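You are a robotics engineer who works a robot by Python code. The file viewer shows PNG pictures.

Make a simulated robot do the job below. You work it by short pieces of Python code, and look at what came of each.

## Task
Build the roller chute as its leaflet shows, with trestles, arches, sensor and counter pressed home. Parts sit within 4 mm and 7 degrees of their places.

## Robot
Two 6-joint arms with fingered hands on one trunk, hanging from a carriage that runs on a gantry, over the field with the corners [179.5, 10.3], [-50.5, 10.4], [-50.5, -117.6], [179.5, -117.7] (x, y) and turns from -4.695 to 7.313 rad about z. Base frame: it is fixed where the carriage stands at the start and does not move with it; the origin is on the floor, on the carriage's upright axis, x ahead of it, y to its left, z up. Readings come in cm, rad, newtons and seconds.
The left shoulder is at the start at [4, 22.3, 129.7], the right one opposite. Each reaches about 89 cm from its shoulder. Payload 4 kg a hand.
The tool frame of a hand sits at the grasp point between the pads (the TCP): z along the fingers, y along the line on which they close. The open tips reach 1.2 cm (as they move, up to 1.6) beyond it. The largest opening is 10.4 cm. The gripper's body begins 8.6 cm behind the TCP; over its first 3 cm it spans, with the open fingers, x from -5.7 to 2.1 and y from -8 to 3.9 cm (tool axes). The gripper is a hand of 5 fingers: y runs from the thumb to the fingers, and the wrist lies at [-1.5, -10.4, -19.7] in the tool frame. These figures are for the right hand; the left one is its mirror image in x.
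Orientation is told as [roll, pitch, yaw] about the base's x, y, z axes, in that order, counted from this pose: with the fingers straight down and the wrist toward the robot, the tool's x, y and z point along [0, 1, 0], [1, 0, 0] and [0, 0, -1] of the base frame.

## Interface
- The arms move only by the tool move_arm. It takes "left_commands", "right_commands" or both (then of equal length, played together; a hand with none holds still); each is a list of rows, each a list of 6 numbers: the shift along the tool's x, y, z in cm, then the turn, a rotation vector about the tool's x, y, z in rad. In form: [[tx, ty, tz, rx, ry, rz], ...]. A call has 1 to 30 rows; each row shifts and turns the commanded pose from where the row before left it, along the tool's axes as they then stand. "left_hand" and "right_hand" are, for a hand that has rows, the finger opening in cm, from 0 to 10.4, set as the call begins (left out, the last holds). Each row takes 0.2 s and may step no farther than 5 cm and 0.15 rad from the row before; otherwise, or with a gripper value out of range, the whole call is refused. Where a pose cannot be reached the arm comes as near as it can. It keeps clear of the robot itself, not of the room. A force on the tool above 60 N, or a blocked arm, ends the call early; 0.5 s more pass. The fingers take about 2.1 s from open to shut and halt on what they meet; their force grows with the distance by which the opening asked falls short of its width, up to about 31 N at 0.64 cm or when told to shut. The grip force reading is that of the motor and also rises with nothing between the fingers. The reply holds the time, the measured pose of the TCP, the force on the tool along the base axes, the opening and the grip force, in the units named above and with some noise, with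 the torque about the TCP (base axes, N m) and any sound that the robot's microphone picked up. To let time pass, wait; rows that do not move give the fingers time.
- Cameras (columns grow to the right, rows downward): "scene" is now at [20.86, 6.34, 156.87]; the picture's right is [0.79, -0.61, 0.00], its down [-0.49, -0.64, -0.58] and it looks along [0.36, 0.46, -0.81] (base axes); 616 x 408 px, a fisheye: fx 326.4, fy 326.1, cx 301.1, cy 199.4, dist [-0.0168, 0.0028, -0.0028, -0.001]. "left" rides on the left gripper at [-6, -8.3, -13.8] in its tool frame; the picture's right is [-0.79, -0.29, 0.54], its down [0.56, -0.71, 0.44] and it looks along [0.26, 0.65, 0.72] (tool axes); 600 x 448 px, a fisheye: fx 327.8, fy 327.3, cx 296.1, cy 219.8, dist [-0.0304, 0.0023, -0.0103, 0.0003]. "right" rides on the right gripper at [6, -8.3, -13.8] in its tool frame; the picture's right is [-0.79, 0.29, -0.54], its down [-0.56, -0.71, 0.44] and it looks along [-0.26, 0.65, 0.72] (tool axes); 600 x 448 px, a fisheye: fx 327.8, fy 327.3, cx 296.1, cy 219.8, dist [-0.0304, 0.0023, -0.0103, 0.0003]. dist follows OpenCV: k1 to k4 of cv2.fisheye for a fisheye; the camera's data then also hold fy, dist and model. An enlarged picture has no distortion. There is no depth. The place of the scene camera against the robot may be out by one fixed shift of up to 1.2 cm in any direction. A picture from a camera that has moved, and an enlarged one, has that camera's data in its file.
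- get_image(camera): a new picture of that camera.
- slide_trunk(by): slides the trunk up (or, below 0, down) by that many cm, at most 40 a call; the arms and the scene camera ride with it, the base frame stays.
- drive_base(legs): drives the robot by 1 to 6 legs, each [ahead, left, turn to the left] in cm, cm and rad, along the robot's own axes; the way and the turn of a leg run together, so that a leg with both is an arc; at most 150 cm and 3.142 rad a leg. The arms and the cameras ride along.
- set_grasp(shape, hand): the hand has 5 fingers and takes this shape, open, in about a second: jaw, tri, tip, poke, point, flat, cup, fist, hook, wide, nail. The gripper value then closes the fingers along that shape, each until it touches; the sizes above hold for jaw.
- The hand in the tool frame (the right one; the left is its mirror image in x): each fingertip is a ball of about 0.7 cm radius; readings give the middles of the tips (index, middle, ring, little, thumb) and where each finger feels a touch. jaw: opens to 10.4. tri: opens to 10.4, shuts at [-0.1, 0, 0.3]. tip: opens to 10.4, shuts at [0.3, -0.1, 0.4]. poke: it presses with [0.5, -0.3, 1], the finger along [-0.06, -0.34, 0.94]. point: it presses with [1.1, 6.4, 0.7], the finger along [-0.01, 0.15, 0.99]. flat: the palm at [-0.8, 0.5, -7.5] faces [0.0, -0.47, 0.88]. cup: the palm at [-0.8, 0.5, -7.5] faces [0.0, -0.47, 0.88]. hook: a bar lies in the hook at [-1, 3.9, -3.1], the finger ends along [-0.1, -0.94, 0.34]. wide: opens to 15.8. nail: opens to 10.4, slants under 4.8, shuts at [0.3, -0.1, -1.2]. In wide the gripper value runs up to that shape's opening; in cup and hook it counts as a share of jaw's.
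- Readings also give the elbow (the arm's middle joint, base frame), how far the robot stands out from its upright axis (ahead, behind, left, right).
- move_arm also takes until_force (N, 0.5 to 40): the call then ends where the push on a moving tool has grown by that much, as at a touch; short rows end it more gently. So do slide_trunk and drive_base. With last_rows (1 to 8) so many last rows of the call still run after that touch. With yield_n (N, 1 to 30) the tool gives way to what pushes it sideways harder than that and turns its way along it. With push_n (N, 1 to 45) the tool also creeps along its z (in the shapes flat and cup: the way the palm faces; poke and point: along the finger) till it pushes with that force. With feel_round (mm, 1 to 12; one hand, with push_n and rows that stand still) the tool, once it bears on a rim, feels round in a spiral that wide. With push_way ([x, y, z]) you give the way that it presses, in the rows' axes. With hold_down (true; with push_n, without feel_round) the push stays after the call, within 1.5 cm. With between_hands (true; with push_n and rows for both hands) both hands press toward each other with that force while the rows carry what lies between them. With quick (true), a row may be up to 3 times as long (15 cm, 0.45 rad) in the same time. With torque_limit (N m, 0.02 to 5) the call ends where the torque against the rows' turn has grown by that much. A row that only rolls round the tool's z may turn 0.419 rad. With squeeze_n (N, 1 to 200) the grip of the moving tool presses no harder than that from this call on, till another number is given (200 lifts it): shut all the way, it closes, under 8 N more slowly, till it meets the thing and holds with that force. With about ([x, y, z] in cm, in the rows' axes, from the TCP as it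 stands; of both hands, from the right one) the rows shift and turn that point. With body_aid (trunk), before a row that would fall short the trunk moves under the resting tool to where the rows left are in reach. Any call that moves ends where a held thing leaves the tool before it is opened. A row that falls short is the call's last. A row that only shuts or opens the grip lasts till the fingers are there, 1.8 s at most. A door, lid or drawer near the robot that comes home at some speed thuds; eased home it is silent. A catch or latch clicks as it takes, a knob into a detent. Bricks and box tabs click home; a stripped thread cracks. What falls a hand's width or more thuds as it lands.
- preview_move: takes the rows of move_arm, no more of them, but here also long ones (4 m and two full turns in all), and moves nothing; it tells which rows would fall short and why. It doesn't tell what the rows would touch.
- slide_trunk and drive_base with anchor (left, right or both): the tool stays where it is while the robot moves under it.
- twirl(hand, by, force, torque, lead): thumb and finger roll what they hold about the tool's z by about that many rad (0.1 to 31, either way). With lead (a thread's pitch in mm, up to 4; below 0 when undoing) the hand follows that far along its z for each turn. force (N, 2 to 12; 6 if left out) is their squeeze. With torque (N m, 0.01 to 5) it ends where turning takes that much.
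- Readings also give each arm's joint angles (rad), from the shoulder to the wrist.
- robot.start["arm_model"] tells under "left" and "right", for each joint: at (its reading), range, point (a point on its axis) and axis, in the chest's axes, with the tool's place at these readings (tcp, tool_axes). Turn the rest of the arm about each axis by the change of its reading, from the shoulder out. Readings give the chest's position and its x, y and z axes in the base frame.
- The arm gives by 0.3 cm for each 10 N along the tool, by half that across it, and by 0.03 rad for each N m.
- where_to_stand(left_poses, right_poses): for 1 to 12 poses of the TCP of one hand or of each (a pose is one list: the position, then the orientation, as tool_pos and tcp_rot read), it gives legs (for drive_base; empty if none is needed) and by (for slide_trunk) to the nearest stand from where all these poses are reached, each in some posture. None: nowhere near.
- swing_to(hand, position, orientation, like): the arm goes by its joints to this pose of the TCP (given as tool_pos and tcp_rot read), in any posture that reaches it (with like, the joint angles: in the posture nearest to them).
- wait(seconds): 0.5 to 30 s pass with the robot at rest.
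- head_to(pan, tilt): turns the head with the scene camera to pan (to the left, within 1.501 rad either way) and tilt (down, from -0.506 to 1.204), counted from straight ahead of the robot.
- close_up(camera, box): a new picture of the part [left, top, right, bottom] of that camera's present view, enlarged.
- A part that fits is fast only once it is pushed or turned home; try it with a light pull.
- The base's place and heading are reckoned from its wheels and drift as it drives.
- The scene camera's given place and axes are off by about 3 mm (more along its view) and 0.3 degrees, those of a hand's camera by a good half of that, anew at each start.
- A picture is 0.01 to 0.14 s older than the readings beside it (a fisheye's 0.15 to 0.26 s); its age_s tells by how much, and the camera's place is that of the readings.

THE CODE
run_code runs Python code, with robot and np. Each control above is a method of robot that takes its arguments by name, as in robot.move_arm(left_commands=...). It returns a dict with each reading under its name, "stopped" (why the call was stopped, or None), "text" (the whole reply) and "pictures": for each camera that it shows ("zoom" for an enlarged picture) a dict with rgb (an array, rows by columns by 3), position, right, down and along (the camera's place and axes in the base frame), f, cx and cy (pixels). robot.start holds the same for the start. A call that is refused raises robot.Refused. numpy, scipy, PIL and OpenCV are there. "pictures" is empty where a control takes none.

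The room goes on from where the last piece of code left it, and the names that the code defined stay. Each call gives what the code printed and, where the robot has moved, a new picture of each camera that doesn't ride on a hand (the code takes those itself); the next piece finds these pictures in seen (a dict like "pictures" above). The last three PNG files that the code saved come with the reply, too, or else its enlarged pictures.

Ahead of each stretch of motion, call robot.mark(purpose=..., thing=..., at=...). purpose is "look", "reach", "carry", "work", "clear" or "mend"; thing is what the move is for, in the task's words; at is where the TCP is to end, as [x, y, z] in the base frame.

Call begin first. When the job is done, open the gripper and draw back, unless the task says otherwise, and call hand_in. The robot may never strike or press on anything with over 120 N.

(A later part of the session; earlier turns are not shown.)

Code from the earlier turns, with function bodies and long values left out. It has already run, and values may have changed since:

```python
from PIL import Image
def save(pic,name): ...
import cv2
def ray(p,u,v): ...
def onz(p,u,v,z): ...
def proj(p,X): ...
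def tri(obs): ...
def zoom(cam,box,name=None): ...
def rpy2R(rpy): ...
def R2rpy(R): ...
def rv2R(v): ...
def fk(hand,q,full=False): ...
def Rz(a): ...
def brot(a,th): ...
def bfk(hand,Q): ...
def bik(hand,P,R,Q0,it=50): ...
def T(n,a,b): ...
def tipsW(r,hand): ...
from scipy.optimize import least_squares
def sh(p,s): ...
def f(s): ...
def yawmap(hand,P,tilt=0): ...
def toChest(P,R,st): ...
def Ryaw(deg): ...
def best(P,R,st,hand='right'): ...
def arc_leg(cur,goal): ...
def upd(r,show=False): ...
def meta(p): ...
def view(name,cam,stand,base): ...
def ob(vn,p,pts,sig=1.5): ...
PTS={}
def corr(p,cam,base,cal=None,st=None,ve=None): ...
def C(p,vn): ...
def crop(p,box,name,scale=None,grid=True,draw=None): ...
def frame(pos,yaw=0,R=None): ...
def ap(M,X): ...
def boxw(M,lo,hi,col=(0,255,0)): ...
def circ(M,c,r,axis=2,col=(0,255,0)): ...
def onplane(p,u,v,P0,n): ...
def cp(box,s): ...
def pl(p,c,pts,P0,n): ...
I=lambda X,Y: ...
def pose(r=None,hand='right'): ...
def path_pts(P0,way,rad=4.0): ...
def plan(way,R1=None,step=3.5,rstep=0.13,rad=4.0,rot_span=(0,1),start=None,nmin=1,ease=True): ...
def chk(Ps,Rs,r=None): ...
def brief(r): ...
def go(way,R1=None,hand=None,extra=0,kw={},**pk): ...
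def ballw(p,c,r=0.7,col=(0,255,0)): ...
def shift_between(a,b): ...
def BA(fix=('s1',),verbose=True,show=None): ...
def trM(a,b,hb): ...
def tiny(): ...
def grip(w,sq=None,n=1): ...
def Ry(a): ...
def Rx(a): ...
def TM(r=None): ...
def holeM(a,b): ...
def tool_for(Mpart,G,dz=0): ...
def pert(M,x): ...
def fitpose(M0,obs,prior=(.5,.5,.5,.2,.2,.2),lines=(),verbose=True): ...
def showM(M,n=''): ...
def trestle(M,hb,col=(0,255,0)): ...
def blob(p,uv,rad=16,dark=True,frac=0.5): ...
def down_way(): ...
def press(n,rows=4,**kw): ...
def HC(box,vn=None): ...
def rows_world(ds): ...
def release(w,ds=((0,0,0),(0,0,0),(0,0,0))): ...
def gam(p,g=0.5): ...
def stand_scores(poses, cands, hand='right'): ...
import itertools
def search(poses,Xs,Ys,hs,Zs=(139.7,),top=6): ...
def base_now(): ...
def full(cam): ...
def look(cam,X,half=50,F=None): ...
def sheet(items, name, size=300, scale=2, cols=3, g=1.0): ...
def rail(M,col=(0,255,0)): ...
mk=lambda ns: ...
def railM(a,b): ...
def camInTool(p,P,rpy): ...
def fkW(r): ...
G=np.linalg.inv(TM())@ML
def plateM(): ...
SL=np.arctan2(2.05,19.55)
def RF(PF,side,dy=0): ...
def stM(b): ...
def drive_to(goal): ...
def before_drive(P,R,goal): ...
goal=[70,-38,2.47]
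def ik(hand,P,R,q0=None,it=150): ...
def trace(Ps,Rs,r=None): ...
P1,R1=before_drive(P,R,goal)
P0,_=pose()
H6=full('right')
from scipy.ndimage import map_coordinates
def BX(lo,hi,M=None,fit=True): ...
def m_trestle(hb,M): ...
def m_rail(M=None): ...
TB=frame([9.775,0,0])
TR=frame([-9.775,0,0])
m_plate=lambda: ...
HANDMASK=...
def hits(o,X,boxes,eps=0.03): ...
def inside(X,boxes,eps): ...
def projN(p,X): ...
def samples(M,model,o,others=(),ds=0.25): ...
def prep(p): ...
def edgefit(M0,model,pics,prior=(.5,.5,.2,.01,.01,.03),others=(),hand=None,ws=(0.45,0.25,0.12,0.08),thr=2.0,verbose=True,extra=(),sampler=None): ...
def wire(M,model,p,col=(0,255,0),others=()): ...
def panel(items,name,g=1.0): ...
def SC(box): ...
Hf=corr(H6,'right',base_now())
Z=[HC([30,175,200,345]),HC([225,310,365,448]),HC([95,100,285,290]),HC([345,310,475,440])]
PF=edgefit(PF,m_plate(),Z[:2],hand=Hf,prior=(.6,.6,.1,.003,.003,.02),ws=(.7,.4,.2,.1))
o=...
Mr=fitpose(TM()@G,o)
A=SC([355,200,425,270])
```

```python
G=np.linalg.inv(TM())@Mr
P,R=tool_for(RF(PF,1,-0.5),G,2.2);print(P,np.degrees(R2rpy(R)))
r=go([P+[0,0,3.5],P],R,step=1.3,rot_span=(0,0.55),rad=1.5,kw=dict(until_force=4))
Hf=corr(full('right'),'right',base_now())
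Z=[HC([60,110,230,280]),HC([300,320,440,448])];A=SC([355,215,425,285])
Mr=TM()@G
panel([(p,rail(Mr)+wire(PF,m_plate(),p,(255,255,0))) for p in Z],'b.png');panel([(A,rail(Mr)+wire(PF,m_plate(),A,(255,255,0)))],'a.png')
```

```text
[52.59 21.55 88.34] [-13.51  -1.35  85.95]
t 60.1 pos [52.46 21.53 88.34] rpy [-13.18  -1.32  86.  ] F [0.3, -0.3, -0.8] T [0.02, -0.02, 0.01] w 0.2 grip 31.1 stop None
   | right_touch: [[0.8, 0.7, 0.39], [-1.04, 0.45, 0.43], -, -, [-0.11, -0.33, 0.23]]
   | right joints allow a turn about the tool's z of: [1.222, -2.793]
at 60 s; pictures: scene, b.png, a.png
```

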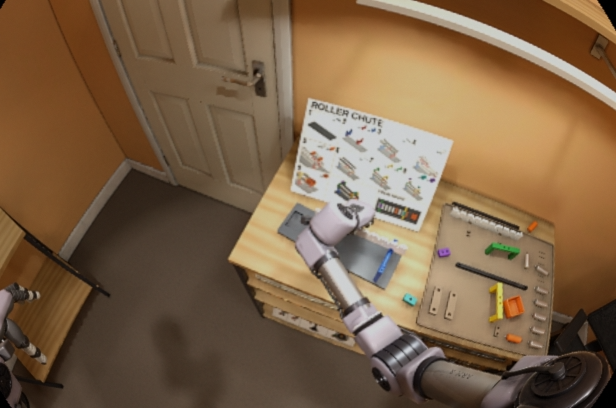

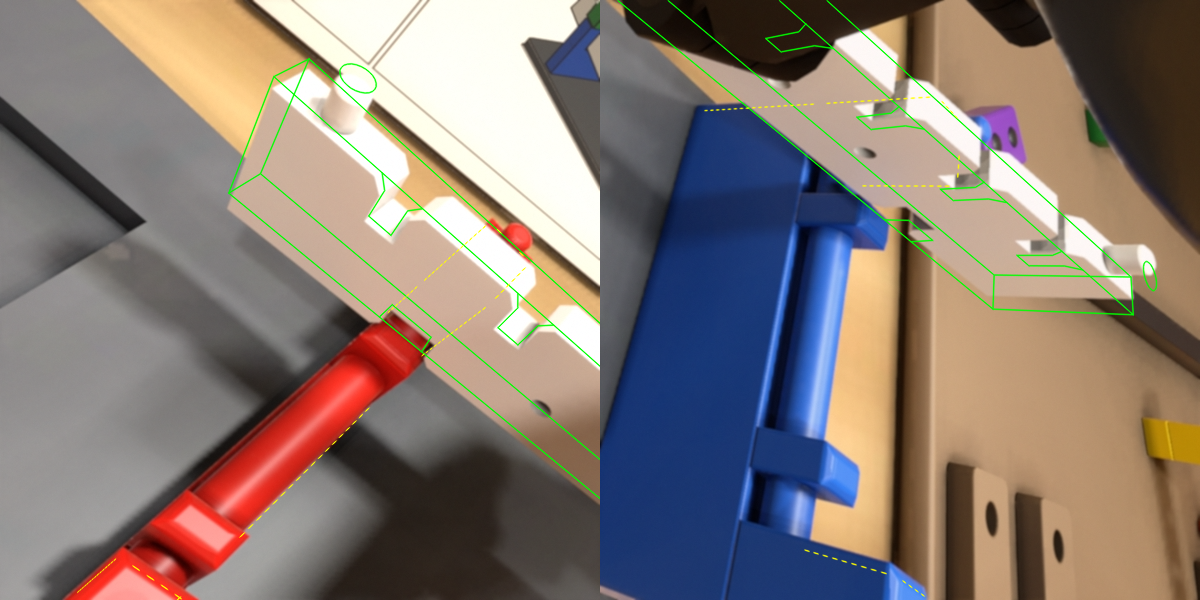

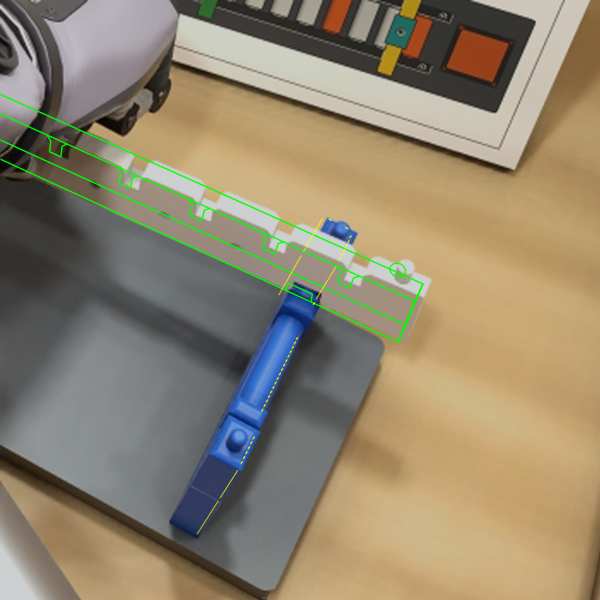

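```python
def rail(M,col=(0,255,0)):
    d=boxw(M,(-13.65,-0.39,0),(13.65,0.39,3.3),col)
    for s in(1,-1):
        d+=circ(M,(s*12.74,0,4.15),0.26,col=col)+[(ap(M,[(s*9.83+a,-0.39,b) for a,b in[(-.5,0),(-.45,.6),(.45,.6),(.5,0)]]),col)]
    for k in range(-4,5): d+=[(ap(M,[(k*2.8+a,-0.39,b) for a,b in[(-.4,3.3),(-.23,3.0),(-.23,2.2),(.23,2.2),(.23,3.0),(.4,3.3)]]),col)]
    return d
PF=edgefit(PF,m_plate(),[HC([30,175,200,345]),Z[0],Z[1],HC([225,310,365,448])],hand=Hf,prior=(.3,.3,.05,.003,.003,.01),ws=(.3,.2,.1),others=[(Mr,b) for b in m_rail()]);showM(PF)
o=[(Z[0],(-13.65,-.39,3.3),(273,89)),(Z[0],(-13.65,-.39,0),(228,207)),(Z[0],(-10.28,-.39,.6),(393,311)),(Z[0],(-9.38,-.39,.6),(433,343)),(Z[0],(-7,-.39,1.24),(541,408)),(Z[1],(13.65,-.39,0),(388,295)),(Z[1],(13.65,-.39,3.3),(531,299)),(Z[1],(12.74,0,4.15),(549,259)),(Z[1],(7,-.39,1.24),(264,153))]
Mr=fitpose(TM()@G,o,prior=(.2,.2,.2,.1,.1,.1));showM(np.linalg.inv(RF(PF,1))@Mr,'rail vs seat')
panel([(A,rail(Mr)+wire(PF,m_plate(),A,(255,255,0)))],'a.png')
```

```text
edgefit n 95 med 0.023 inl 0.82 shift [-0.05  0.09  0.  ] deg [ 0.04 -0.08  0.31]
 [53.78 18.65 81.44] rpy [ 0.03 -0.08 -8.36]
shift [ 0.09  0.21 -0.23] rot deg [-0.48 -0.6   0.56] res [-0.5  0.2  0.7 -3.  -0.   0.9 -1.2  0.2  0.8  0.7  4.5  1.1 -0.4 -0.5 -2.3  0.3  0.5 -0.8]
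rail vs seat [ 0.26 -0.41  1.95] rpy [-0.61 -0.19  0.32]
at 60 s; pictures: a.png
```

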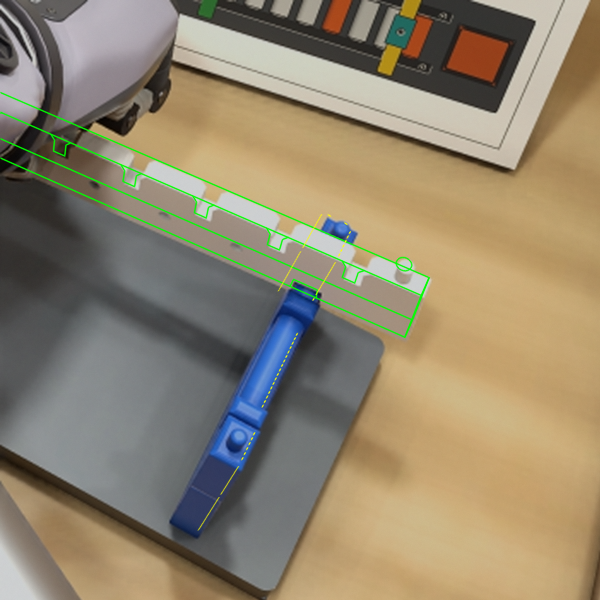

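```python
G=np.linalg.inv(TM())@Mr
P,R=tool_for(RF(PF,1,0.06),G);print(P)
r=go([P+[0,0,1.85],P+[0,0,-0.3]],R,step=0.35,rot_span=(0,0.2),rad=0.1,ease=False,kw=dict(until_force=5))
showM(np.linalg.inv(RF(PF,1))@TM()@G,'rail vs seat')
Z=[HC([60,110,230,280]),HC([300,320,440,448])];A=SC([355,215,425,285])
panel([(p,rail(RF(PF,1))) for p in Z],'b.png');panel([(A,[])],'a.png')
```

```text
[52.48 22.   86.37]
t 62.4 pos [52.63 22.05 86.69] rpy [-13.35  -1.95  85.43] F [0.9, -0.6, 1.6] T [0.01, 0.01, -0.08] w 0.19 grip 30.2 stop stopped in row 8 (right hand): the force on the tool changed by as much as was asked; the commanded pose now lies on the row's line, as far along as the tool got
   | right_touch: [[0.59, 0.44, 0.28], [-0.99, 0.43, 0.24], -, -, [-0.15, -0.24, 0.27]]
   | right joints allow a turn about the tool's z of: [1.047, -2.618]
   | stopped in row 8 (right hand): the force on the tool changed by as much as was asked; the commanded pose now lies on the row's line, as far along as the tool got
rail vs seat [0.18 0.13 0.31] rpy [-0.04 -0.32 -0.32]
at 62 s; pictures: scene, b.png, a.png
```

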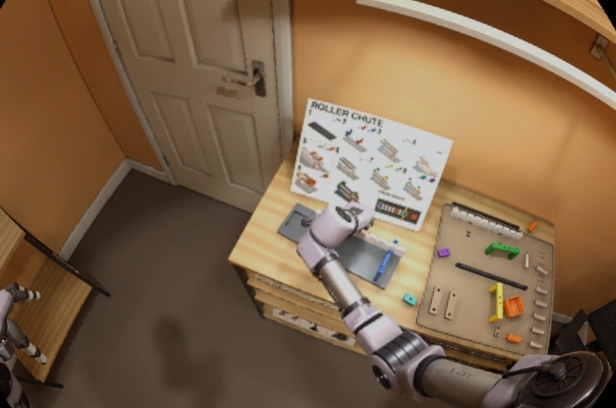

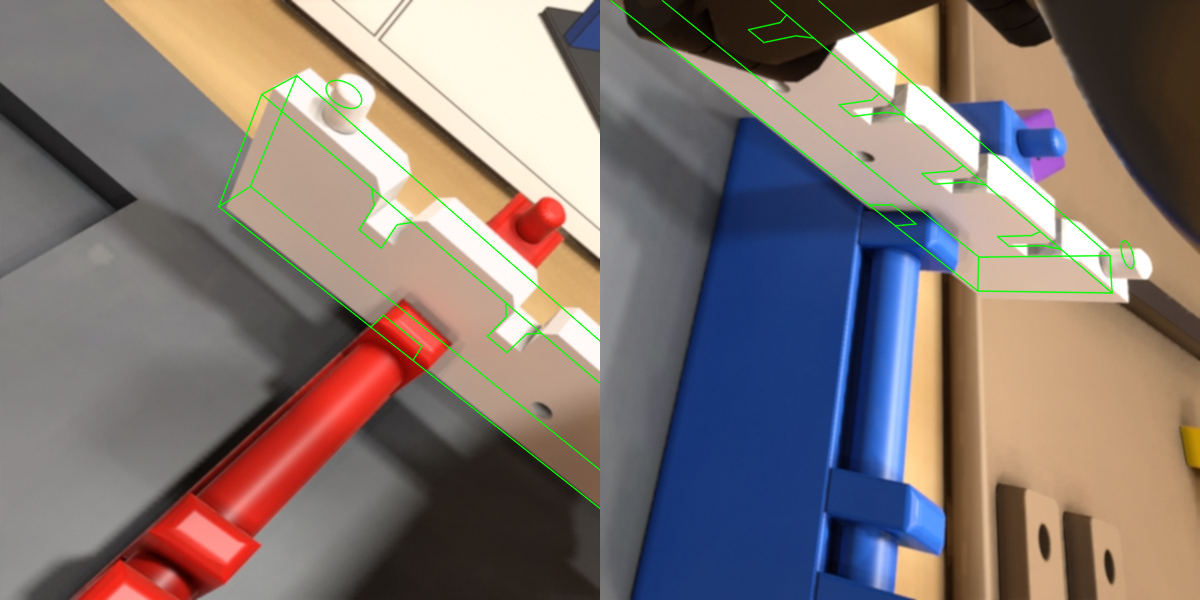

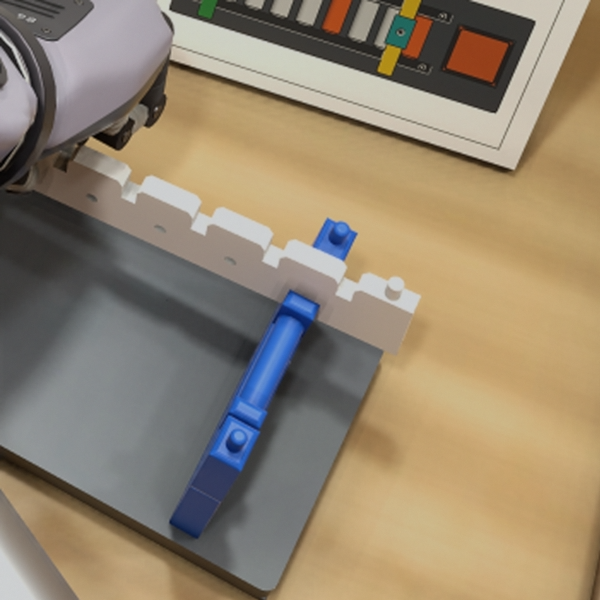

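```python
def tang(p,uv,M):
    Mi=np.linalg.inv(M);o=ap(Mi,p['position']);d=Mi[:3,:3]@ray(p,*uv);d2=d[[0,2]]/np.linalg.norm(d[[0,2]]);n=np.array([-d2[1],d2[0]]);n*=np.sign(n[1])
    return n,n@o[[0,2]]
for uv in[(312,300),(303,450),(273,300),(255,450)]:
    n,c_=tang(Z[1],uv,PF@TB);print(uv,n,c_,'centre z for r=.4:',(c_-0.4)/n[1],(c_+0.4)/n[1])
o=[(Z[0],(-13.65,-.39,3.3),(274,93)),(Z[0],(-13.65,-.39,0),(227,207)),(Z[0],(-7,-.39,1.24),(541,410)),(Z[1],(13.65,-.39,0),(383,297)),(Z[1],(13.65,-.39,3.3),(528,302)),(Z[1],(12.74,0,4.15),(545,264)),(Z[1],(7,-.39,1.24),(267,157))]
Mr=fitpose(TM()@G,o,prior=(.2,.2,.2,.1,.1,.1));showM(np.linalg.inv(RF(PF,1))@Mr,'rail vs seat')
B=HC([305,340,375,410]);B2_=HC([130,195,200,265]);panel([(B,[]),(B2_,[])],'a.png',g=0.7)
```

```text
(312, 300) [0.51 0.86] 4.503770540486882 centre z for r=.4: 4.760038394065111 5.687973003878919
(303, 450) [0.51 0.86] 4.544139451008063 centre z for r=.4: 4.802508821400502 5.72960287857221
(273, 300) [0.54 0.84] 3.630124183010417 centre z for r=.4: 3.823704403737337 4.770715524572627
(255, 450) [0.54 0.84] 3.5673940429791613 centre z for r=.4: 3.755136219829385 4.7035843557733195
shift [-0.01 -0.19 -0.05] rot deg [0.31 0.32 0.18] res [-1.3 -0.3  0.9 -0.9  1.6  2.7  6.5  1.1 -0.1 -0.1 -0.8 -0.5 -2.5 -0.8]
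rail vs seat [ 0.17 -0.07  0.26] rpy [ 0.27  0.   -0.14]
at 62 s; pictures: a.png
```

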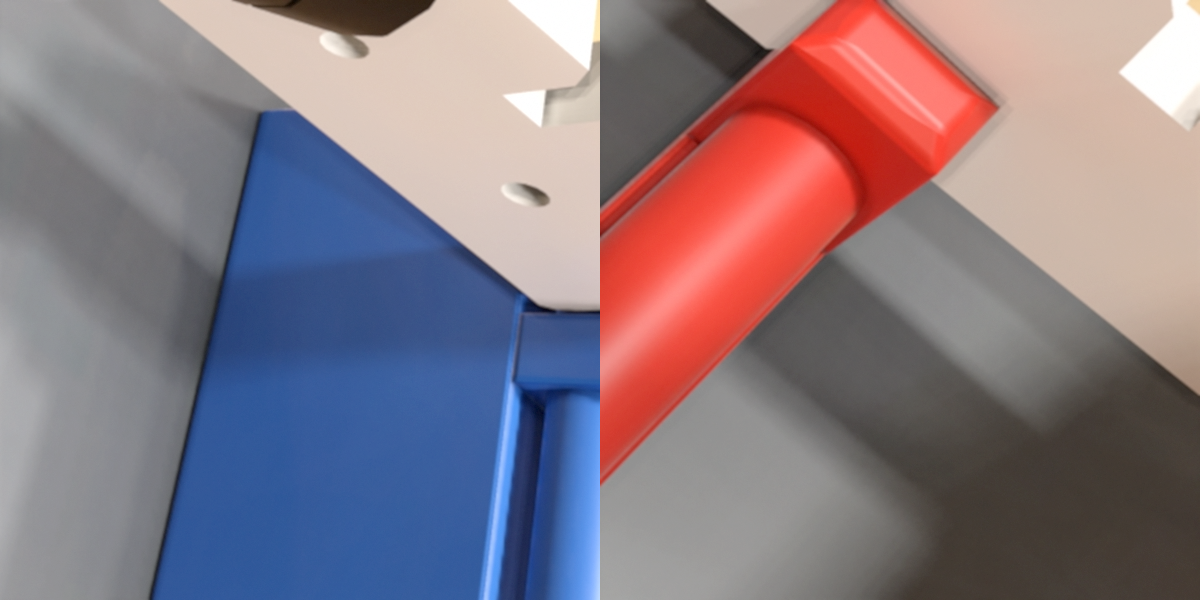

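```python
def RF(PF,side,dy=0): return PF@frame([0,side*3.22+dy,3.55],R=rv2R(np.array([0,-SL,0])))
robot.mark(purpose='clear',thing='side rail',at=[52.6,22,93])
r=release(2.7)
P0,_=pose();RR=Ryaw(89.75)@Ry(-5.6)
way=[P0+[0,0,7.5],[75,27,94.5],[92.6,42.65,90.5],[92.6,42.65,86.3],[92.6,42.65,82.2]]
rows,Ps,Rs=plan(way,RR,step=3.6,rot_span=(0.15,0.75),rad=4);trace(Ps,Rs);tiny()
```

```text
t 64.1 pos [52.62 22.05 86.66] rpy [-13.35  -1.95  85.54] F [0.3, -0.9, -0.1] T [0.0, 0.01, -0.02] w 2.89 grip 0.0 stop None
   | right_mean force: [0.23, -0.19, 0.35]
   | right joints allow a turn about the tool's z of: [1.047, -2.618]
[52.62 22.05 88.37] [ 0.29 -0.05  0.    1.25 -0.75 -1.35  1.01] 0.0
[52.83 22.1  91.76] [ 0.29 -0.05  0.    1.36 -0.73 -1.43  0.93] 0.0
[55.1  22.6  94.02] [ 0.26 -0.01  0.    1.48 -0.69 -1.5   0.87] 0.0
[58.41 23.33 94.25] [ 0.19  0.06  0.    1.58 -0.6  -1.51  0.85] 0.0
[61.74 24.07 94.3 ] [ 0.12  0.15  0.    1.66 -0.51 -1.52  0.85] 0.0
[65.08 24.81 94.35] [ 0.05  0.25  0.    1.73 -0.4  -1.53  0.87] 0.0
[68.41 25.54 94.4 ] [-0.03  0.36  0.    1.8  -0.28 -1.52  0.92] 0.01
[71.74 26.29 94.45] [-0.13  0.49  0.    1.85 -0.16 -1.48  1.  ] 0.0
[74.91 27.52 94.3 ] [-0.23  0.64  0.    1.86 -0.03 -1.42  1.1 ] 0.0
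[77.71 29.42 93.88] [-0.31  0.78  0.    1.83  0.07 -1.31  1.19] 0.0
[80.23 31.65 93.31] [-0.37  0.89  0.    1.77  0.16 -1.19  1.25] 0.01
[82.74 33.88 92.74] [-0.41  0.97  0.    1.69  0.23 -1.06  1.28] 0.0
[85.26 36.12 92.17] [-0.43  1.02  0.    1.59  0.29 -0.94  1.27] 0.0
[87.77 38.36 91.6 ] [-0.41  1.04  0.    1.48  0.35 -0.83  1.2 ] 0.0
[90.28 40.59 91.  ] [-0.35  1.03  0.    1.35  0.41 -0.76  1.09] 0.0
[92.42 42.49 89.33] [-0.23  0.97  0.    1.18  0.46 -0.7   0.91] 0.0
[92.6  42.65 85.95] [-0.11  0.87  0.    1.02  0.42 -0.64  0.8 ] 0.0
[92.6  42.65 83.39] [-0.02  0.8   0.    0.89  0.39 -0.58  0.72] 0.0
[92.6  42.65 82.2 ] [ 0.03  0.78  0.    0.81  0.38 -0.54  0.67] 0.0
at 64 s; pictures: scene, t.png
```

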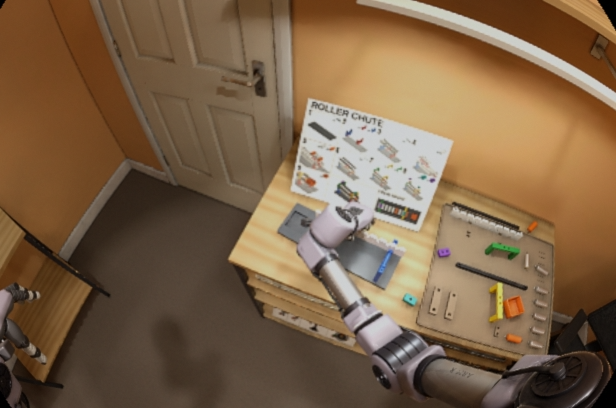

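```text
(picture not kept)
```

```python
robot.mark(purpose='reach',thing='second side rail',at=[93.3,42.65,82.25])
way=[P0+[0,0,7.5],[75,27,94.5],[93.3,42.65,90.5],[93.3,42.65,85.8]]
r=go(way,RR,step=3.6,rot_span=(0.15,0.8),rad=4)
ML=frame([94.05,42.67,80.26],np.radians(-0.25))
def m_rail(M=None):
    b=[BX((-13.65,-.39,0),(13.65,.39,2.2),M)]
    e=[-13.65]+[x for k in range(-4,5) for x in(k*2.8-.42,k*2.8+.42)]+[13.65]
    for a,c in zip(e[::2],e[1::2]):b.append(BX((a,-.39,2.2),(c,.39,3.3),M))
    for s in(1,-1):b.append(BX((s*12.74-.26,-.26,3.3),(s*12.74+.26,.26,4.2),M,False))
    return b
Hf=corr(full('right'),'right',base_now());Z=[HC([75,130,280,335]),HC([320,310,440,430])]
ML=edgefit(ML,m_rail(),Z,hand=Hf,prior=(.3,.3,.05,.01,.003,.01),ws=(.4,.25,.12));showM(ML)
panel([(p,rail(ML)) for p in Z],'a.png')
```

```text
t 68.2 pos [93.34 42.88 85.63] rpy [-5.44  0.17 89.95] F [0.2, 1.0, 0.2] T [-0.02, 0.0, 0.04] w 2.89 grip 0.0 stop None
   | right joints allow a turn about the tool's z of: [1.047, -0.349]
edgefit n 158 med 0.022 inl 0.78 shift [-0.16  0.2   0.06] deg [-1.2  -0.17 -0.19]
 [93.89 42.88 80.32] rpy [-1.2  -0.17 -0.43]
at 68 s; pictures: scene, a.png
```

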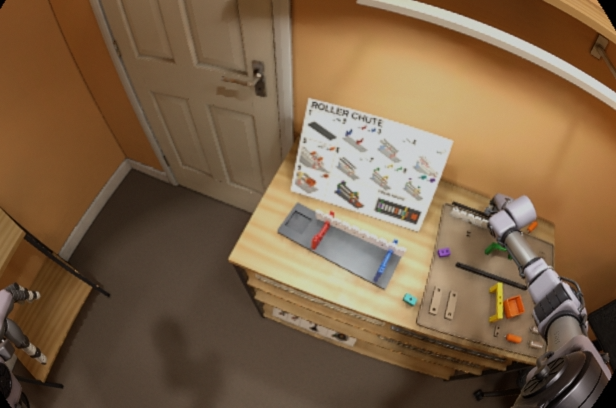

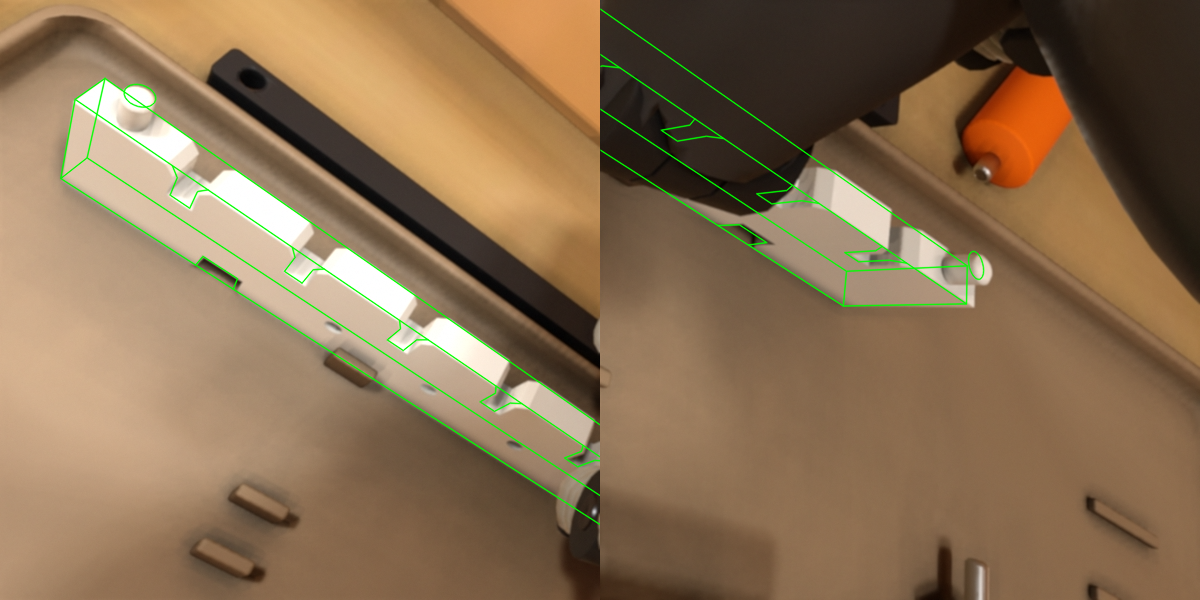

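```python
P0,R0_=pose()
r=go([[93.3,42.88,82.3]],Ryaw(89.6)@Ry(-5.6),step=1.5,kw=dict(until_force=5))
assert not r['stopped']
r=grip(0)
G=np.linalg.inv(TM())@ML@frame([0,-0.1,0.2],np.radians(-3.5))
P,R=tool_for(RF(PF,-1,0.4),G,4.8);print(P,np.degrees(R2rpy(R)))
P0,_=pose()
way=[P0+[0,0,9],[80,22,94.8],P+[0,0,3.6],P]
rows,Ps,Rs=plan(way,R,step=2.8,rot_span=(0.2,0.85),rad=3.5);print(len(rows),chk(Ps,Rs))
for p_,R_ in zip(Ps,Rs):print(ap(frame(p_,R=R_)@G,[(-13.6,0,0),(0,0,0),(13.6,0,0)]).ravel())
pv=robot.preview_move(right_commands=rows)['text'];print(pv);tiny()
```

```text
t 69.9 pos [93.11 42.72 82.38] rpy [-5.27 -0.29 89.44] F [0.4, 0.2, -0.3] T [0.0, 0.0, -0.01] w 2.89 grip 0.0 stop None
   | right joints allow a turn about the tool's z of: [0.873, -0.175]
t 71.8 pos [93.14 42.91 82.4 ] rpy [-5.44 -0.4  89.5 ] F [-0.8, 3.1, 0.0] T [0.0, -0.04, 0.08] w 0.18 grip 31.0 stop None
   | right_mean force: [-0.21, 0.79, 0.15]
   | right_touch: [[0.57, 0.38, 0.43], [-1.04, 0.41, 0.39], -, -, [-0.17, -0.37, 0.19]]
   | right joints allow a turn about the tool's z of: [0.873, -0.175]
tips [[0.56, 0.86, 0.42], [-1.02, 0.75, 0.41], [-2.61, -0.68, -5.98], [-4.17, -0.86, -6.48], [-0.1, -0.91, 0.22]]
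[52.44 16.03 91.57] [-11.32  -1.26  85.22]
24 {'margin': np.float64(0.22), 'err': np.float64(0.01), 'dq': np.float64(0.19), 'q': array([ 0.18, -0.18,  0.  ,  1.5 , -0.83, -1.44,  0.93])}
[ 80.32  43.71  81.87  93.89  42.78  81.93 107.46  41.85  81.98]
[ 80.32  43.71  84.66  93.89  42.78  84.72 107.46  41.85  84.78]
[ 80.22  43.54  87.44  93.78  42.61  87.5  107.35  41.68  87.56]
[ 79.29  42.07  89.51  92.86  41.13  89.57 106.42  40.2   89.63]
[ 77.84  39.77  90.11  91.41  38.83  90.17 104.98  37.9   90.23]
[ 76.39  37.49  90.4   89.95  36.48  90.56 103.51  35.48  90.71]
[ 74.93  35.21  90.7   88.49  34.14  90.94 102.04  33.06  91.19]
[ 73.48  32.93  90.99  87.02  31.79  91.33 100.57  30.64  91.67]
[72.02 30.65 91.28 85.56 29.44 91.72 99.1  28.23 92.15]
[70.57 28.37 91.57 84.1  27.09 92.1  97.63 25.81 92.63]
[69.12 26.1  91.87 82.64 24.74 92.49 96.15 23.39 93.11]
[67.3  24.1  92.1  80.81 22.68 92.82 94.31 21.25 93.53]
[64.88 22.86 92.18 78.37 21.37 92.99 91.86 19.87 93.81]
[62.18 22.28 92.14 75.66 20.72 93.05 89.14 19.15 93.95]
[59.48 21.76 92.09 72.94 20.12 93.09 86.41 18.49 94.09]
[56.77 21.23 92.04 70.22 19.53 93.13 83.67 17.82 94.23]
[54.07 20.71 91.99 67.5  18.93 93.18 80.93 17.16 94.36]
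[51.37 20.18 91.94 64.78 18.34 93.22 78.19 16.49 94.5 ]
[48.66 19.66 91.89 62.06 17.74 93.26 75.45 15.83 94.63]
[45.95 19.11 91.87 59.33 17.15 93.3  72.71 15.18 94.74]
[43.22 18.52 91.9  56.6  16.56 93.34 69.98 14.59 94.77]
[40.62 17.96 91.23 54.   15.99 92.67 67.38 14.03 94.1 ]
[39.99 17.82 89.33 53.37 15.86 90.76 66.75 13.89 92.2 ]
[39.99 17.82 88.35 53.37 15.86 89.79 66.75 13.89 91.22]
every row is in reach
right fingertips at the last pose, as now bent (base frame): [[52.1, 16.8, 91.0], [53.6, 16.6, 91.3], [53.8, 15.0, 97.8], [55.2, 14.5, 98.6], [52.6, 15.0, 91.3]]
at 72 s; pictures: scene, t.png
```

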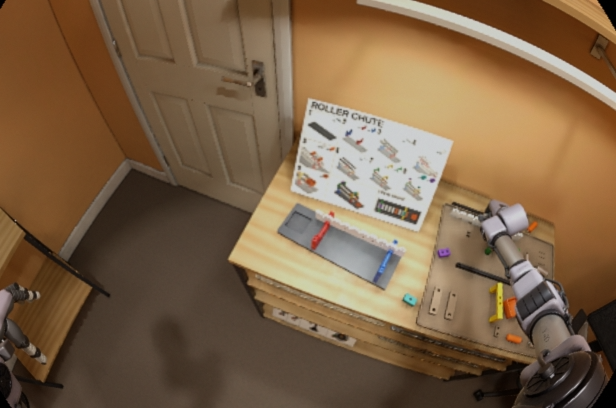

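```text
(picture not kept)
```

```python
robot.mark(purpose='carry',thing='second side rail',at=[52.4,15.6,86.8])
r=go(way,R,step=2.8,rot_span=(0.2,0.85),rad=3.5)
Hf=corr(full('right'),'right',base_now())
Z=[HC([70,100,260,290]),HC([300,310,440,448])];A=SC([355,225,425,295])
Mr=TM()@G
panel([(p,rail(Mr)+wire(PF,m_plate(),p,(255,255,0))) for p in Z],'b.png');panel([(A,rail(Mr)+wire(PF,m_plate(),A,(255,255,0)))],'a.png')
```

```text
t 77.1 pos [52.48 15.95 91.53] rpy [-11.4   -1.55  85.37] F [0.2, -0.4, -0.3] T [0.01, 0.01, -0.02] w 0.12 grip 31.0 stop None
   | right_touch: [[0.57, 0.42, 0.37], [-1.03, 0.23, 0.41], -, -, [-0.02, -0.57, 0.16]]
   | right joints allow a turn about the tool's z of: [1.222, -2.618]
at 77 s; pictures: scene, b.png, a.png
```

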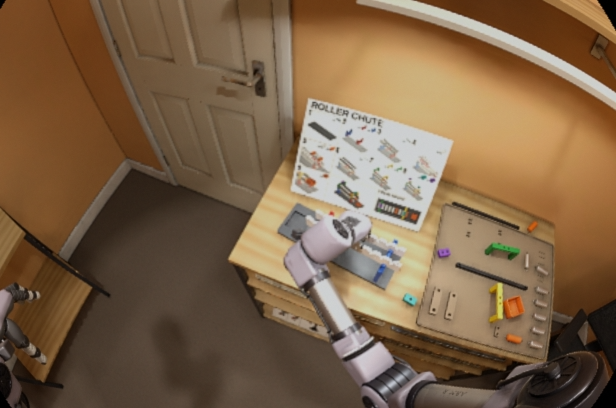

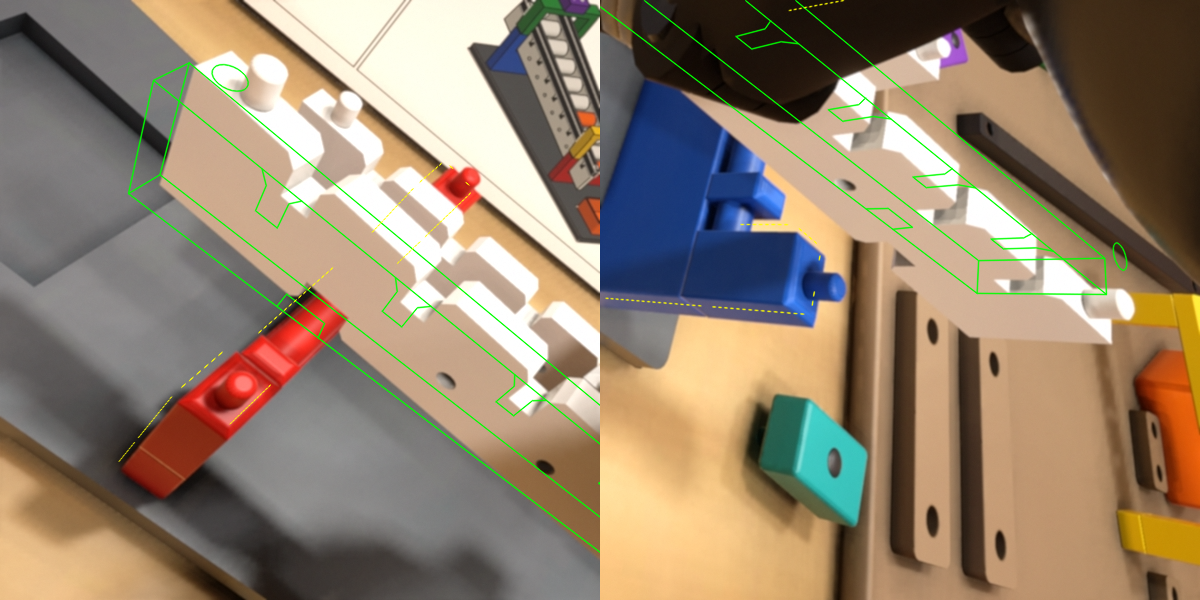

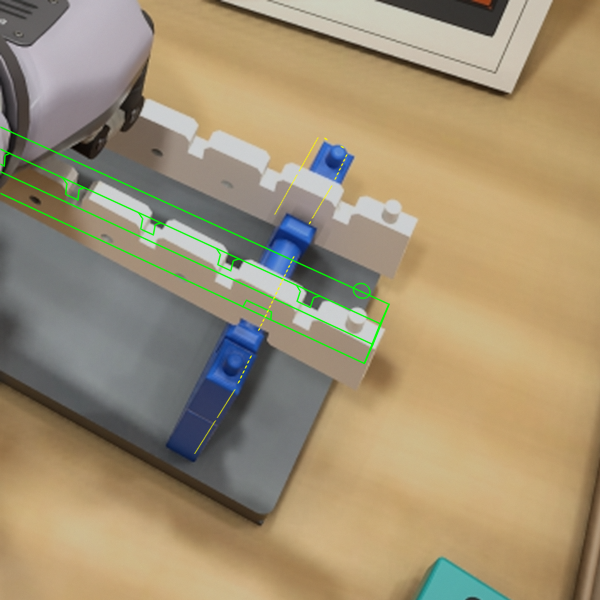

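```python
def railpts(Z,a,b):
    L={'top':(-13.65,-.39,3.35),'bot':(-13.65,-.39,0),'n1':(-10.28,-.39,.6),'n2':(-9.38,-.39,.6),'h7':(-7,-.39,1.24),'h4':(-4.2,-.39,1.24)}
    Rr={'top':(13.65,-.39,3.35),'bot':(13.65,-.39,0),'peg':(12.74,0,4.25),'h7':(7,-.39,1.24)}
    return [(Z[0],L[k],v) for k,v in a.items()]+[(Z[1],Rr[k],v) for k,v in b.items()]
o=railpts(Z,dict(top=(192,66),bot=(161,182),n1=(308,285),n2=(347,317),h7=(445,380),h4=(545,467)),dict(bot=(371,337),top=(511,344),peg=(524,304),h7=(247,185)))
Mr=fitpose(TM()@G,o,prior=(.2,.2,.2,.1,.1,.1))
Zp=[Z[0],Z[1],HC([235,330,345,440])]
PF=edgefit(PF,m_plate(),Zp,hand=Hf,prior=(.3,.3,.05,.003,.003,.01),ws=(.4,.2,.1),others=[(Mr,b) for b in m_rail()]+[(RF(PF,1),b) for b in m_rail()]);showM(PF)
showM(np.linalg.inv(RF(PF,-1))@Mr,'rail vs seat')
panel([(p,rail(Mr)+wire(PF,m_plate(),p,(255,255,0))) for p in Z],'b.png');panel([(A,rail(Mr)+wire(PF,m_plate(),A,(255,255,0)))],'a.png')
```

```text
shift [ 0.2  -0.21  0.06] rot deg [-0.04  0.86 -3.04] res [ 1.4  0.4 -0.6 -1.8  0.5  0.5 -2.4 -0.6  0.7  1.4 -0.4  0.6  2.1 -0.4 -1.5 -0.2  2.4  0.5 -3.7 -1. ]
edgefit n 149 med 0.014 inl 0.81 shift [ 0.22 -0.12  0.03] deg [-0.01 -0.   -0.35]
 [53.98 18.5  81.47] rpy [ 0.02 -0.08 -8.7 ]
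rail vs seat [0.55 0.25 4.77] rpy [ 0.29  0.82 -2.58]
at 77 s; pictures: b.png, a.png
```

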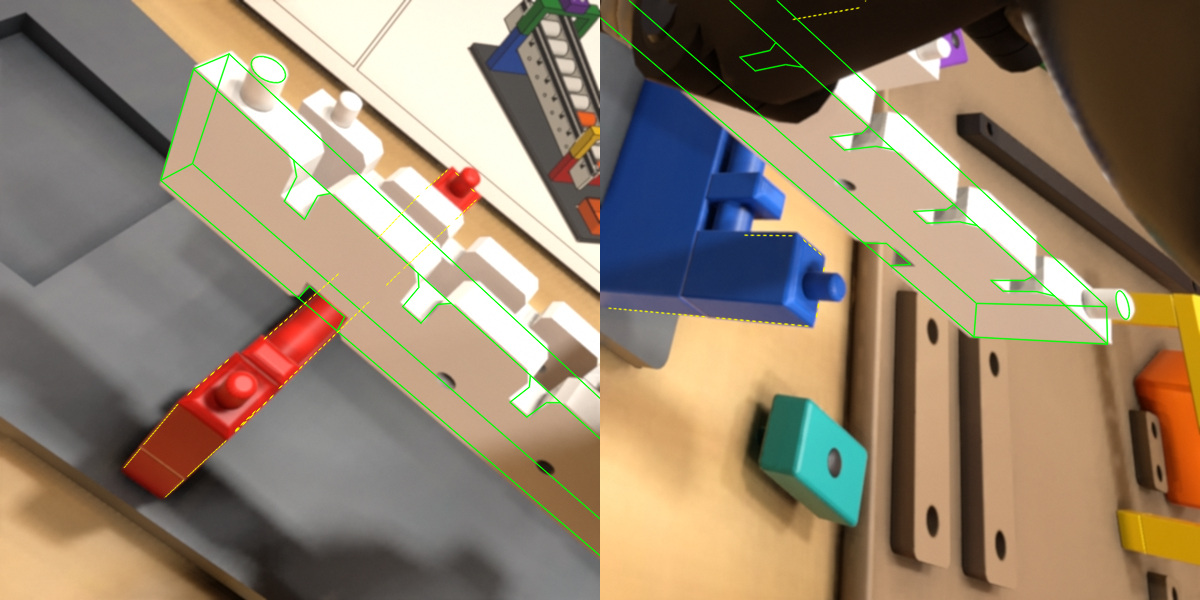

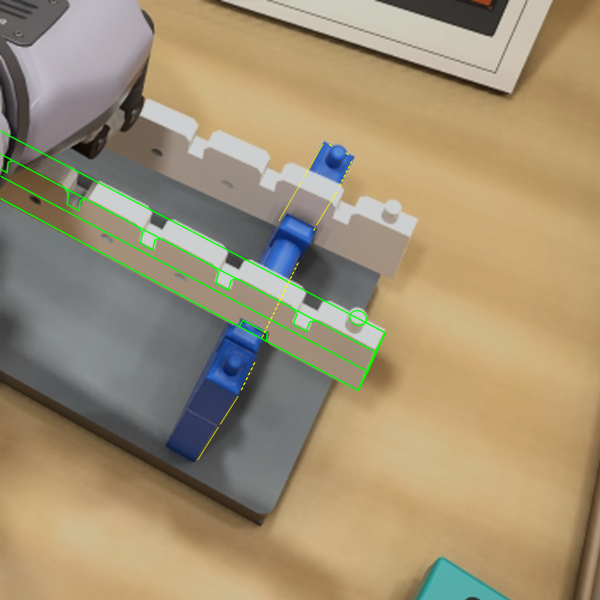

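```python
G=np.linalg.inv(TM())@Mr
Pa,R=tool_for(RF(PF,-1,0.45),G);P,R=tool_for(RF(PF,-1,-0.08),G)
r=go([Pa+[0,0,3.6],Pa+[0,0,2.0],P+[0,0,1.8],P+[0,0,-0.3]],R,step=0.45,rot_span=(0,0.2),rad=0.15,ease=False,kw=dict(until_force=5))
showM(np.linalg.inv(RF(PF,-1))@TM()@G,'rail vs seat')
Z=[HC([70,100,260,290]),HC([300,310,440,448])];A=SC([355,225,425,295])
panel([(p,rail(RF(PF,-1))) for p in Z],'b.png');panel([(A,[])],'a.png')
```

```text
t 80.5 pos [52.4  15.62 86.66] rpy [-12.38  -0.74  87.61] F [0.2, 1.6, -0.4] T [0.04, 0.01, -0.01] w 0.12 grip 31.2 stop stopped in row 13 (right hand): the force on the tool changed by as much as was asked; the commanded pose now lies on the row's line, as far along as the tool got
   | right_touch: [[0.69, 0.41, 0.39], [-1.01, 0.26, 0.42], -, -, [-0.11, -0.48, 0.27]]
   | right joints allow a turn about the tool's z of: [1.571, -3.316]
   | stopped in row 13 (right hand): the force on the tool changed by as much as was asked; the commanded pose now lies on the row's line, as far along as the tool got
rail vs seat [ 0.05 -0.06 -0.05] rpy [-0.16 -0.23 -0.3 ]
at 80 s; pictures: scene, b.png, a.png
```

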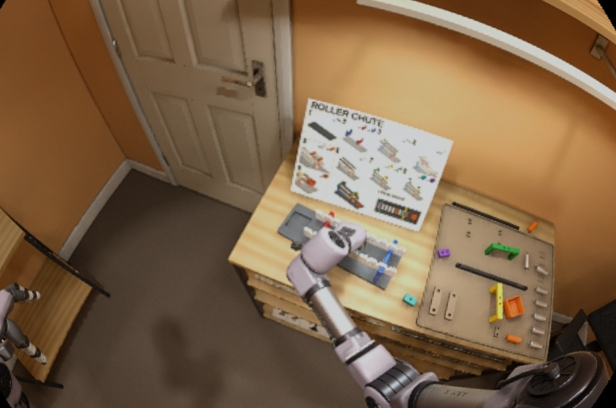

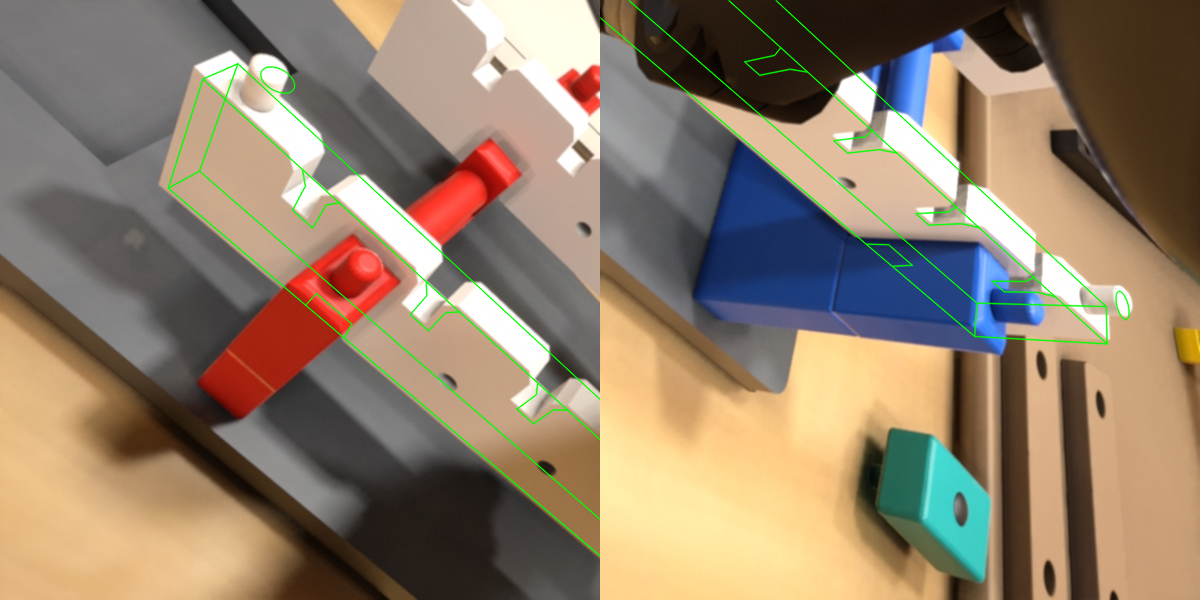

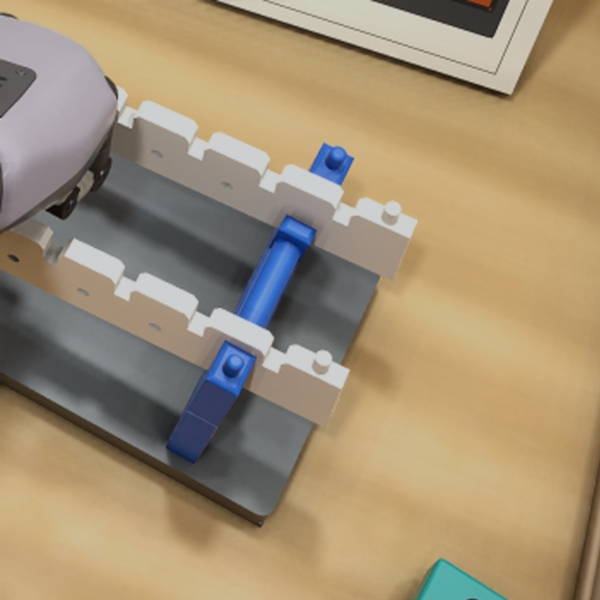

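```python
robot.mark(purpose='clear',thing='second side rail',at=[52.4,15.6,93])
r=release(3.2)
Ra=SC([495,280,565,360]);Rb=SC([500,210,570,290]);Rc=SC([480,275,540,335])
save(Ra,'a.png');save(Rb,'b.png');save(Rc,'c.png')
```

```text
t 82.2 pos [52.49 15.57 86.68] rpy [-12.38  -0.57  87.72] F [0.7, 0.8, 1.0] T [-0.01, 0.01, -0.03] w 3.36 grip 0.0 stop None
   | right_mean force: [0.06, 0.9, 0.31]
   | right joints allow a turn about the tool's z of: [1.571, -3.316]
at 82 s; pictures: scene, a.png, b.png, c.png
```

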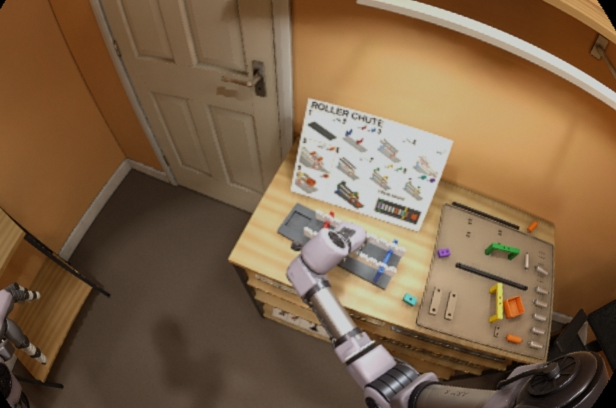

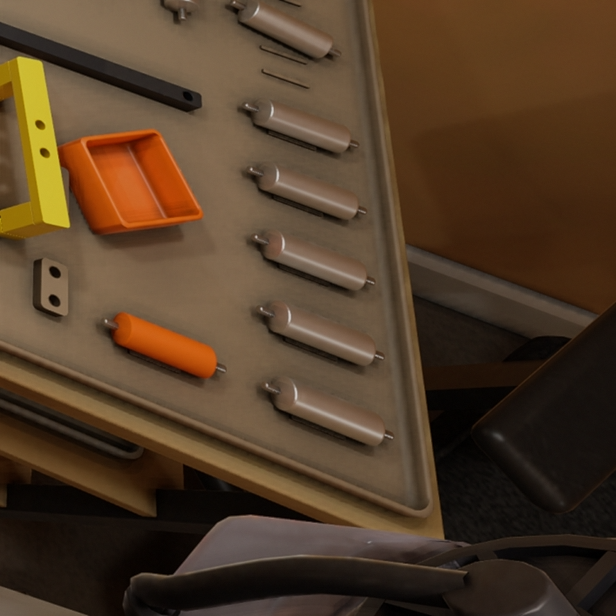

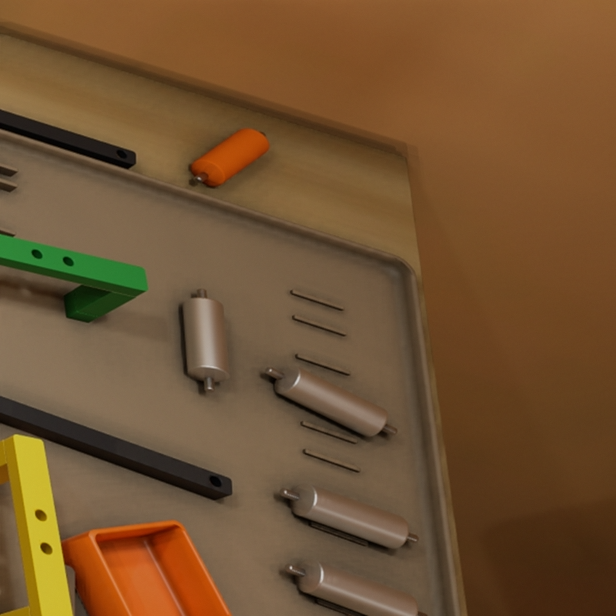

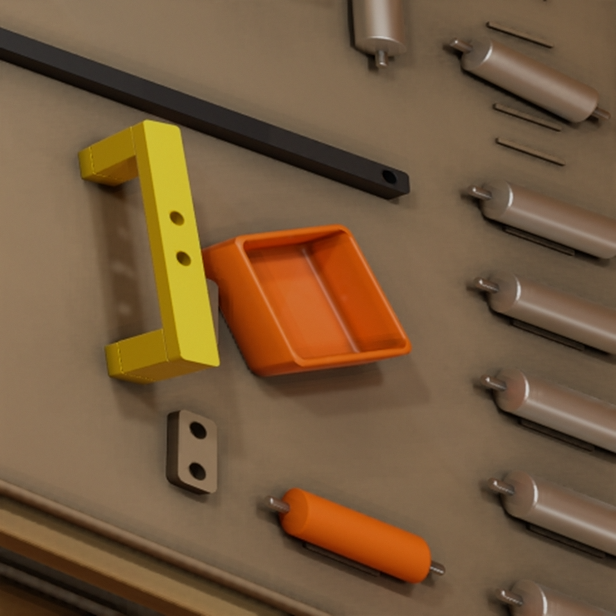

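```python
ZR=81.3
def rol(p,a,b,z=ZR):
    A_=onz(p,*a,z);B_=onz(p,*b,z);v=B_-A_;return (A_+B_)/2,np.degrees(np.arctan2(v[1],v[0])),np.linalg.norm(v)
RO={}
for n,p,a,b,z in[('g1',Ra,(267,387),(392,436),ZR),('g2',Ra,(262,310),(383,357),ZR),('g3',Ra,(255,238),(374,282),ZR),('g4',Ra,(251,170),(366,212),ZR),('g5',Ra,(246,106),(358,145),ZR),('o1',Ra,(107,323),(225,370),ZR),('g6',Rb,(266,372),(395,432),ZR),('g7',Rb,(210,388),(201,292),ZR),('o2',Rb,(195,182),(264,133),ZR-0.3)]:
    RO[n]=rol(p,a,b,z);print(n,RO[n])
print('bar2b',onz(Rb,122,154,81.1),'bar1b',onz(Rb,216,482,81.5),PTS['bar1b'],onz(Rb,37,253,85.57),PTS['gh1'])
print('wall',onz(Rb,400,152,80),onz(Rb,0,35,80),'tray',onz(Rb,418,268,81),onz(Rb,150,182,81),onz(Ra,432,510,81))
def seat(PF,k): # k=1..9 from the blue end; roller frame: y along its axle
    M=RF(PF,0)@frame([(5-k)*2.8,0,2.42]);return frame(M[:3,3],R=PF[:3,:3])
for k in(1,5,9):showM(seat(PF,k),k)
```

```text
g1 (array([119.3 ,   7.93,  81.3 ]), np.float64(0.36583685358735435), np.float64(6.848723207104484))
g2 (array([119.31,  12.54,  81.3 ]), np.float64(-0.15853264436487804), np.float64(6.839781453067894))
g3 (array([119.24,  17.12,  81.3 ]), np.float64(0.32939100171620844), np.float64(6.945743953946909))
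g4 (array([119.26,  21.72,  81.3 ]), np.float64(-0.07264427939287019), np.float64(6.912587683330343))
g5 (array([119.23,  26.32,  81.3 ]), np.float64(0.40712698362409244), np.float64(6.937941178631025))
o1 (array([110.11,   7.93,  81.3 ]), np.float64(-0.02457333430103127), np.float64(6.809657961997857))
g6 (array([118.65,  33.38,  81.3 ]), np.float64(-9.059673541933673), np.float64(7.065570163032229))
g7 (array([111.78,  34.81,  81.3 ]), np.float64(92.56537173003453), np.float64(6.611748917097601))
o2 (array([113.97,  49.62,  81.  ]), np.float64(52.57282625400961), np.float64(7.372867284927276))
bar2b [107.16  47.02  81.1 ] bar1b [111.91  25.33  81.5 ] [111.7   25.47  81.5 ] [99.53 34.07 85.57] [99.37 34.05 85.57]
wall [125.47  55.34  80.  ] [99.75 54.95 80.  ] tray [124.84  45.48  81.  ] [108.94  45.54  81.  ] [124.69   4.72  81.  ]
1 [64.73 16.85 88.61] rpy [ 0.02 -0.08 -8.7 ]
5 [53.72 18.53 87.42] rpy [ 0.02 -0.08 -8.7 ]
9 [42.71 20.22 86.24] rpy [ 0.02 -0.08 -8.7 ]
at 82 s; pictures: none, as the robot has not moved
```

```python
def Rpick(n):
    a=RO[n][1]+90
    return Ryaw(a)
RPL=Ryaw(171.3)@Rx(-15)
print('tool z',RPL[:,2],'tool y',RPL[:,1])
picks=[(RO[n][0]+[0,0,dz],Rpick(n)) for n in('g1','g5','g6','o1') for dz in(0.5,12)]
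places=[(seat(PF,k)[:3,3]+[0,0,dz],RPL) for k in(1,5,9) for dz in(0.5,6)]
Xs=range(70,101,5);Ys=range(-40,-14,5);hs=np.arange(1.2,3.11,0.1)
c=np.array(list(itertools.product(Xs,Ys,hs,[139.7])))
sp,_=stand_scores(picks,c);sl,_=stand_scores(places,c)
sp=sp.min(1).reshape(-1,len(hs));sl=sl.min(1).reshape(-1,len(hs));cc_=c.reshape(-1,len(hs),4)
out=[]
for i in range(len(sp)):
    a=np.where(sp[i]>0.28)[0];b=np.where(sl[i]>0.28)[0]
    if len(a) and len(b):out.append((round(hs[b.min()]-hs[a.max()],2),cc_[i,0,:2],hs[a].round(1),hs[b].round(1)))
for o in sorted(out,key=lambda o:o[0])[:12]:print(o)
tiny()
```

```text
tool z [-0.26  0.04 -0.97] tool y [-0.95  0.15  0.26]
(np.float64(0.7), array([ 90., -35.]), array([1.9]), array([2.6, 2.7]))
(np.float64(0.9), array([ 85., -30.]), array([1.6]), array([2.5, 2.6, 2.7]))
(np.float64(0.9), array([ 95., -35.]), array([1.9]), array([2.8]))
at 82 s; pictures: t.png
```

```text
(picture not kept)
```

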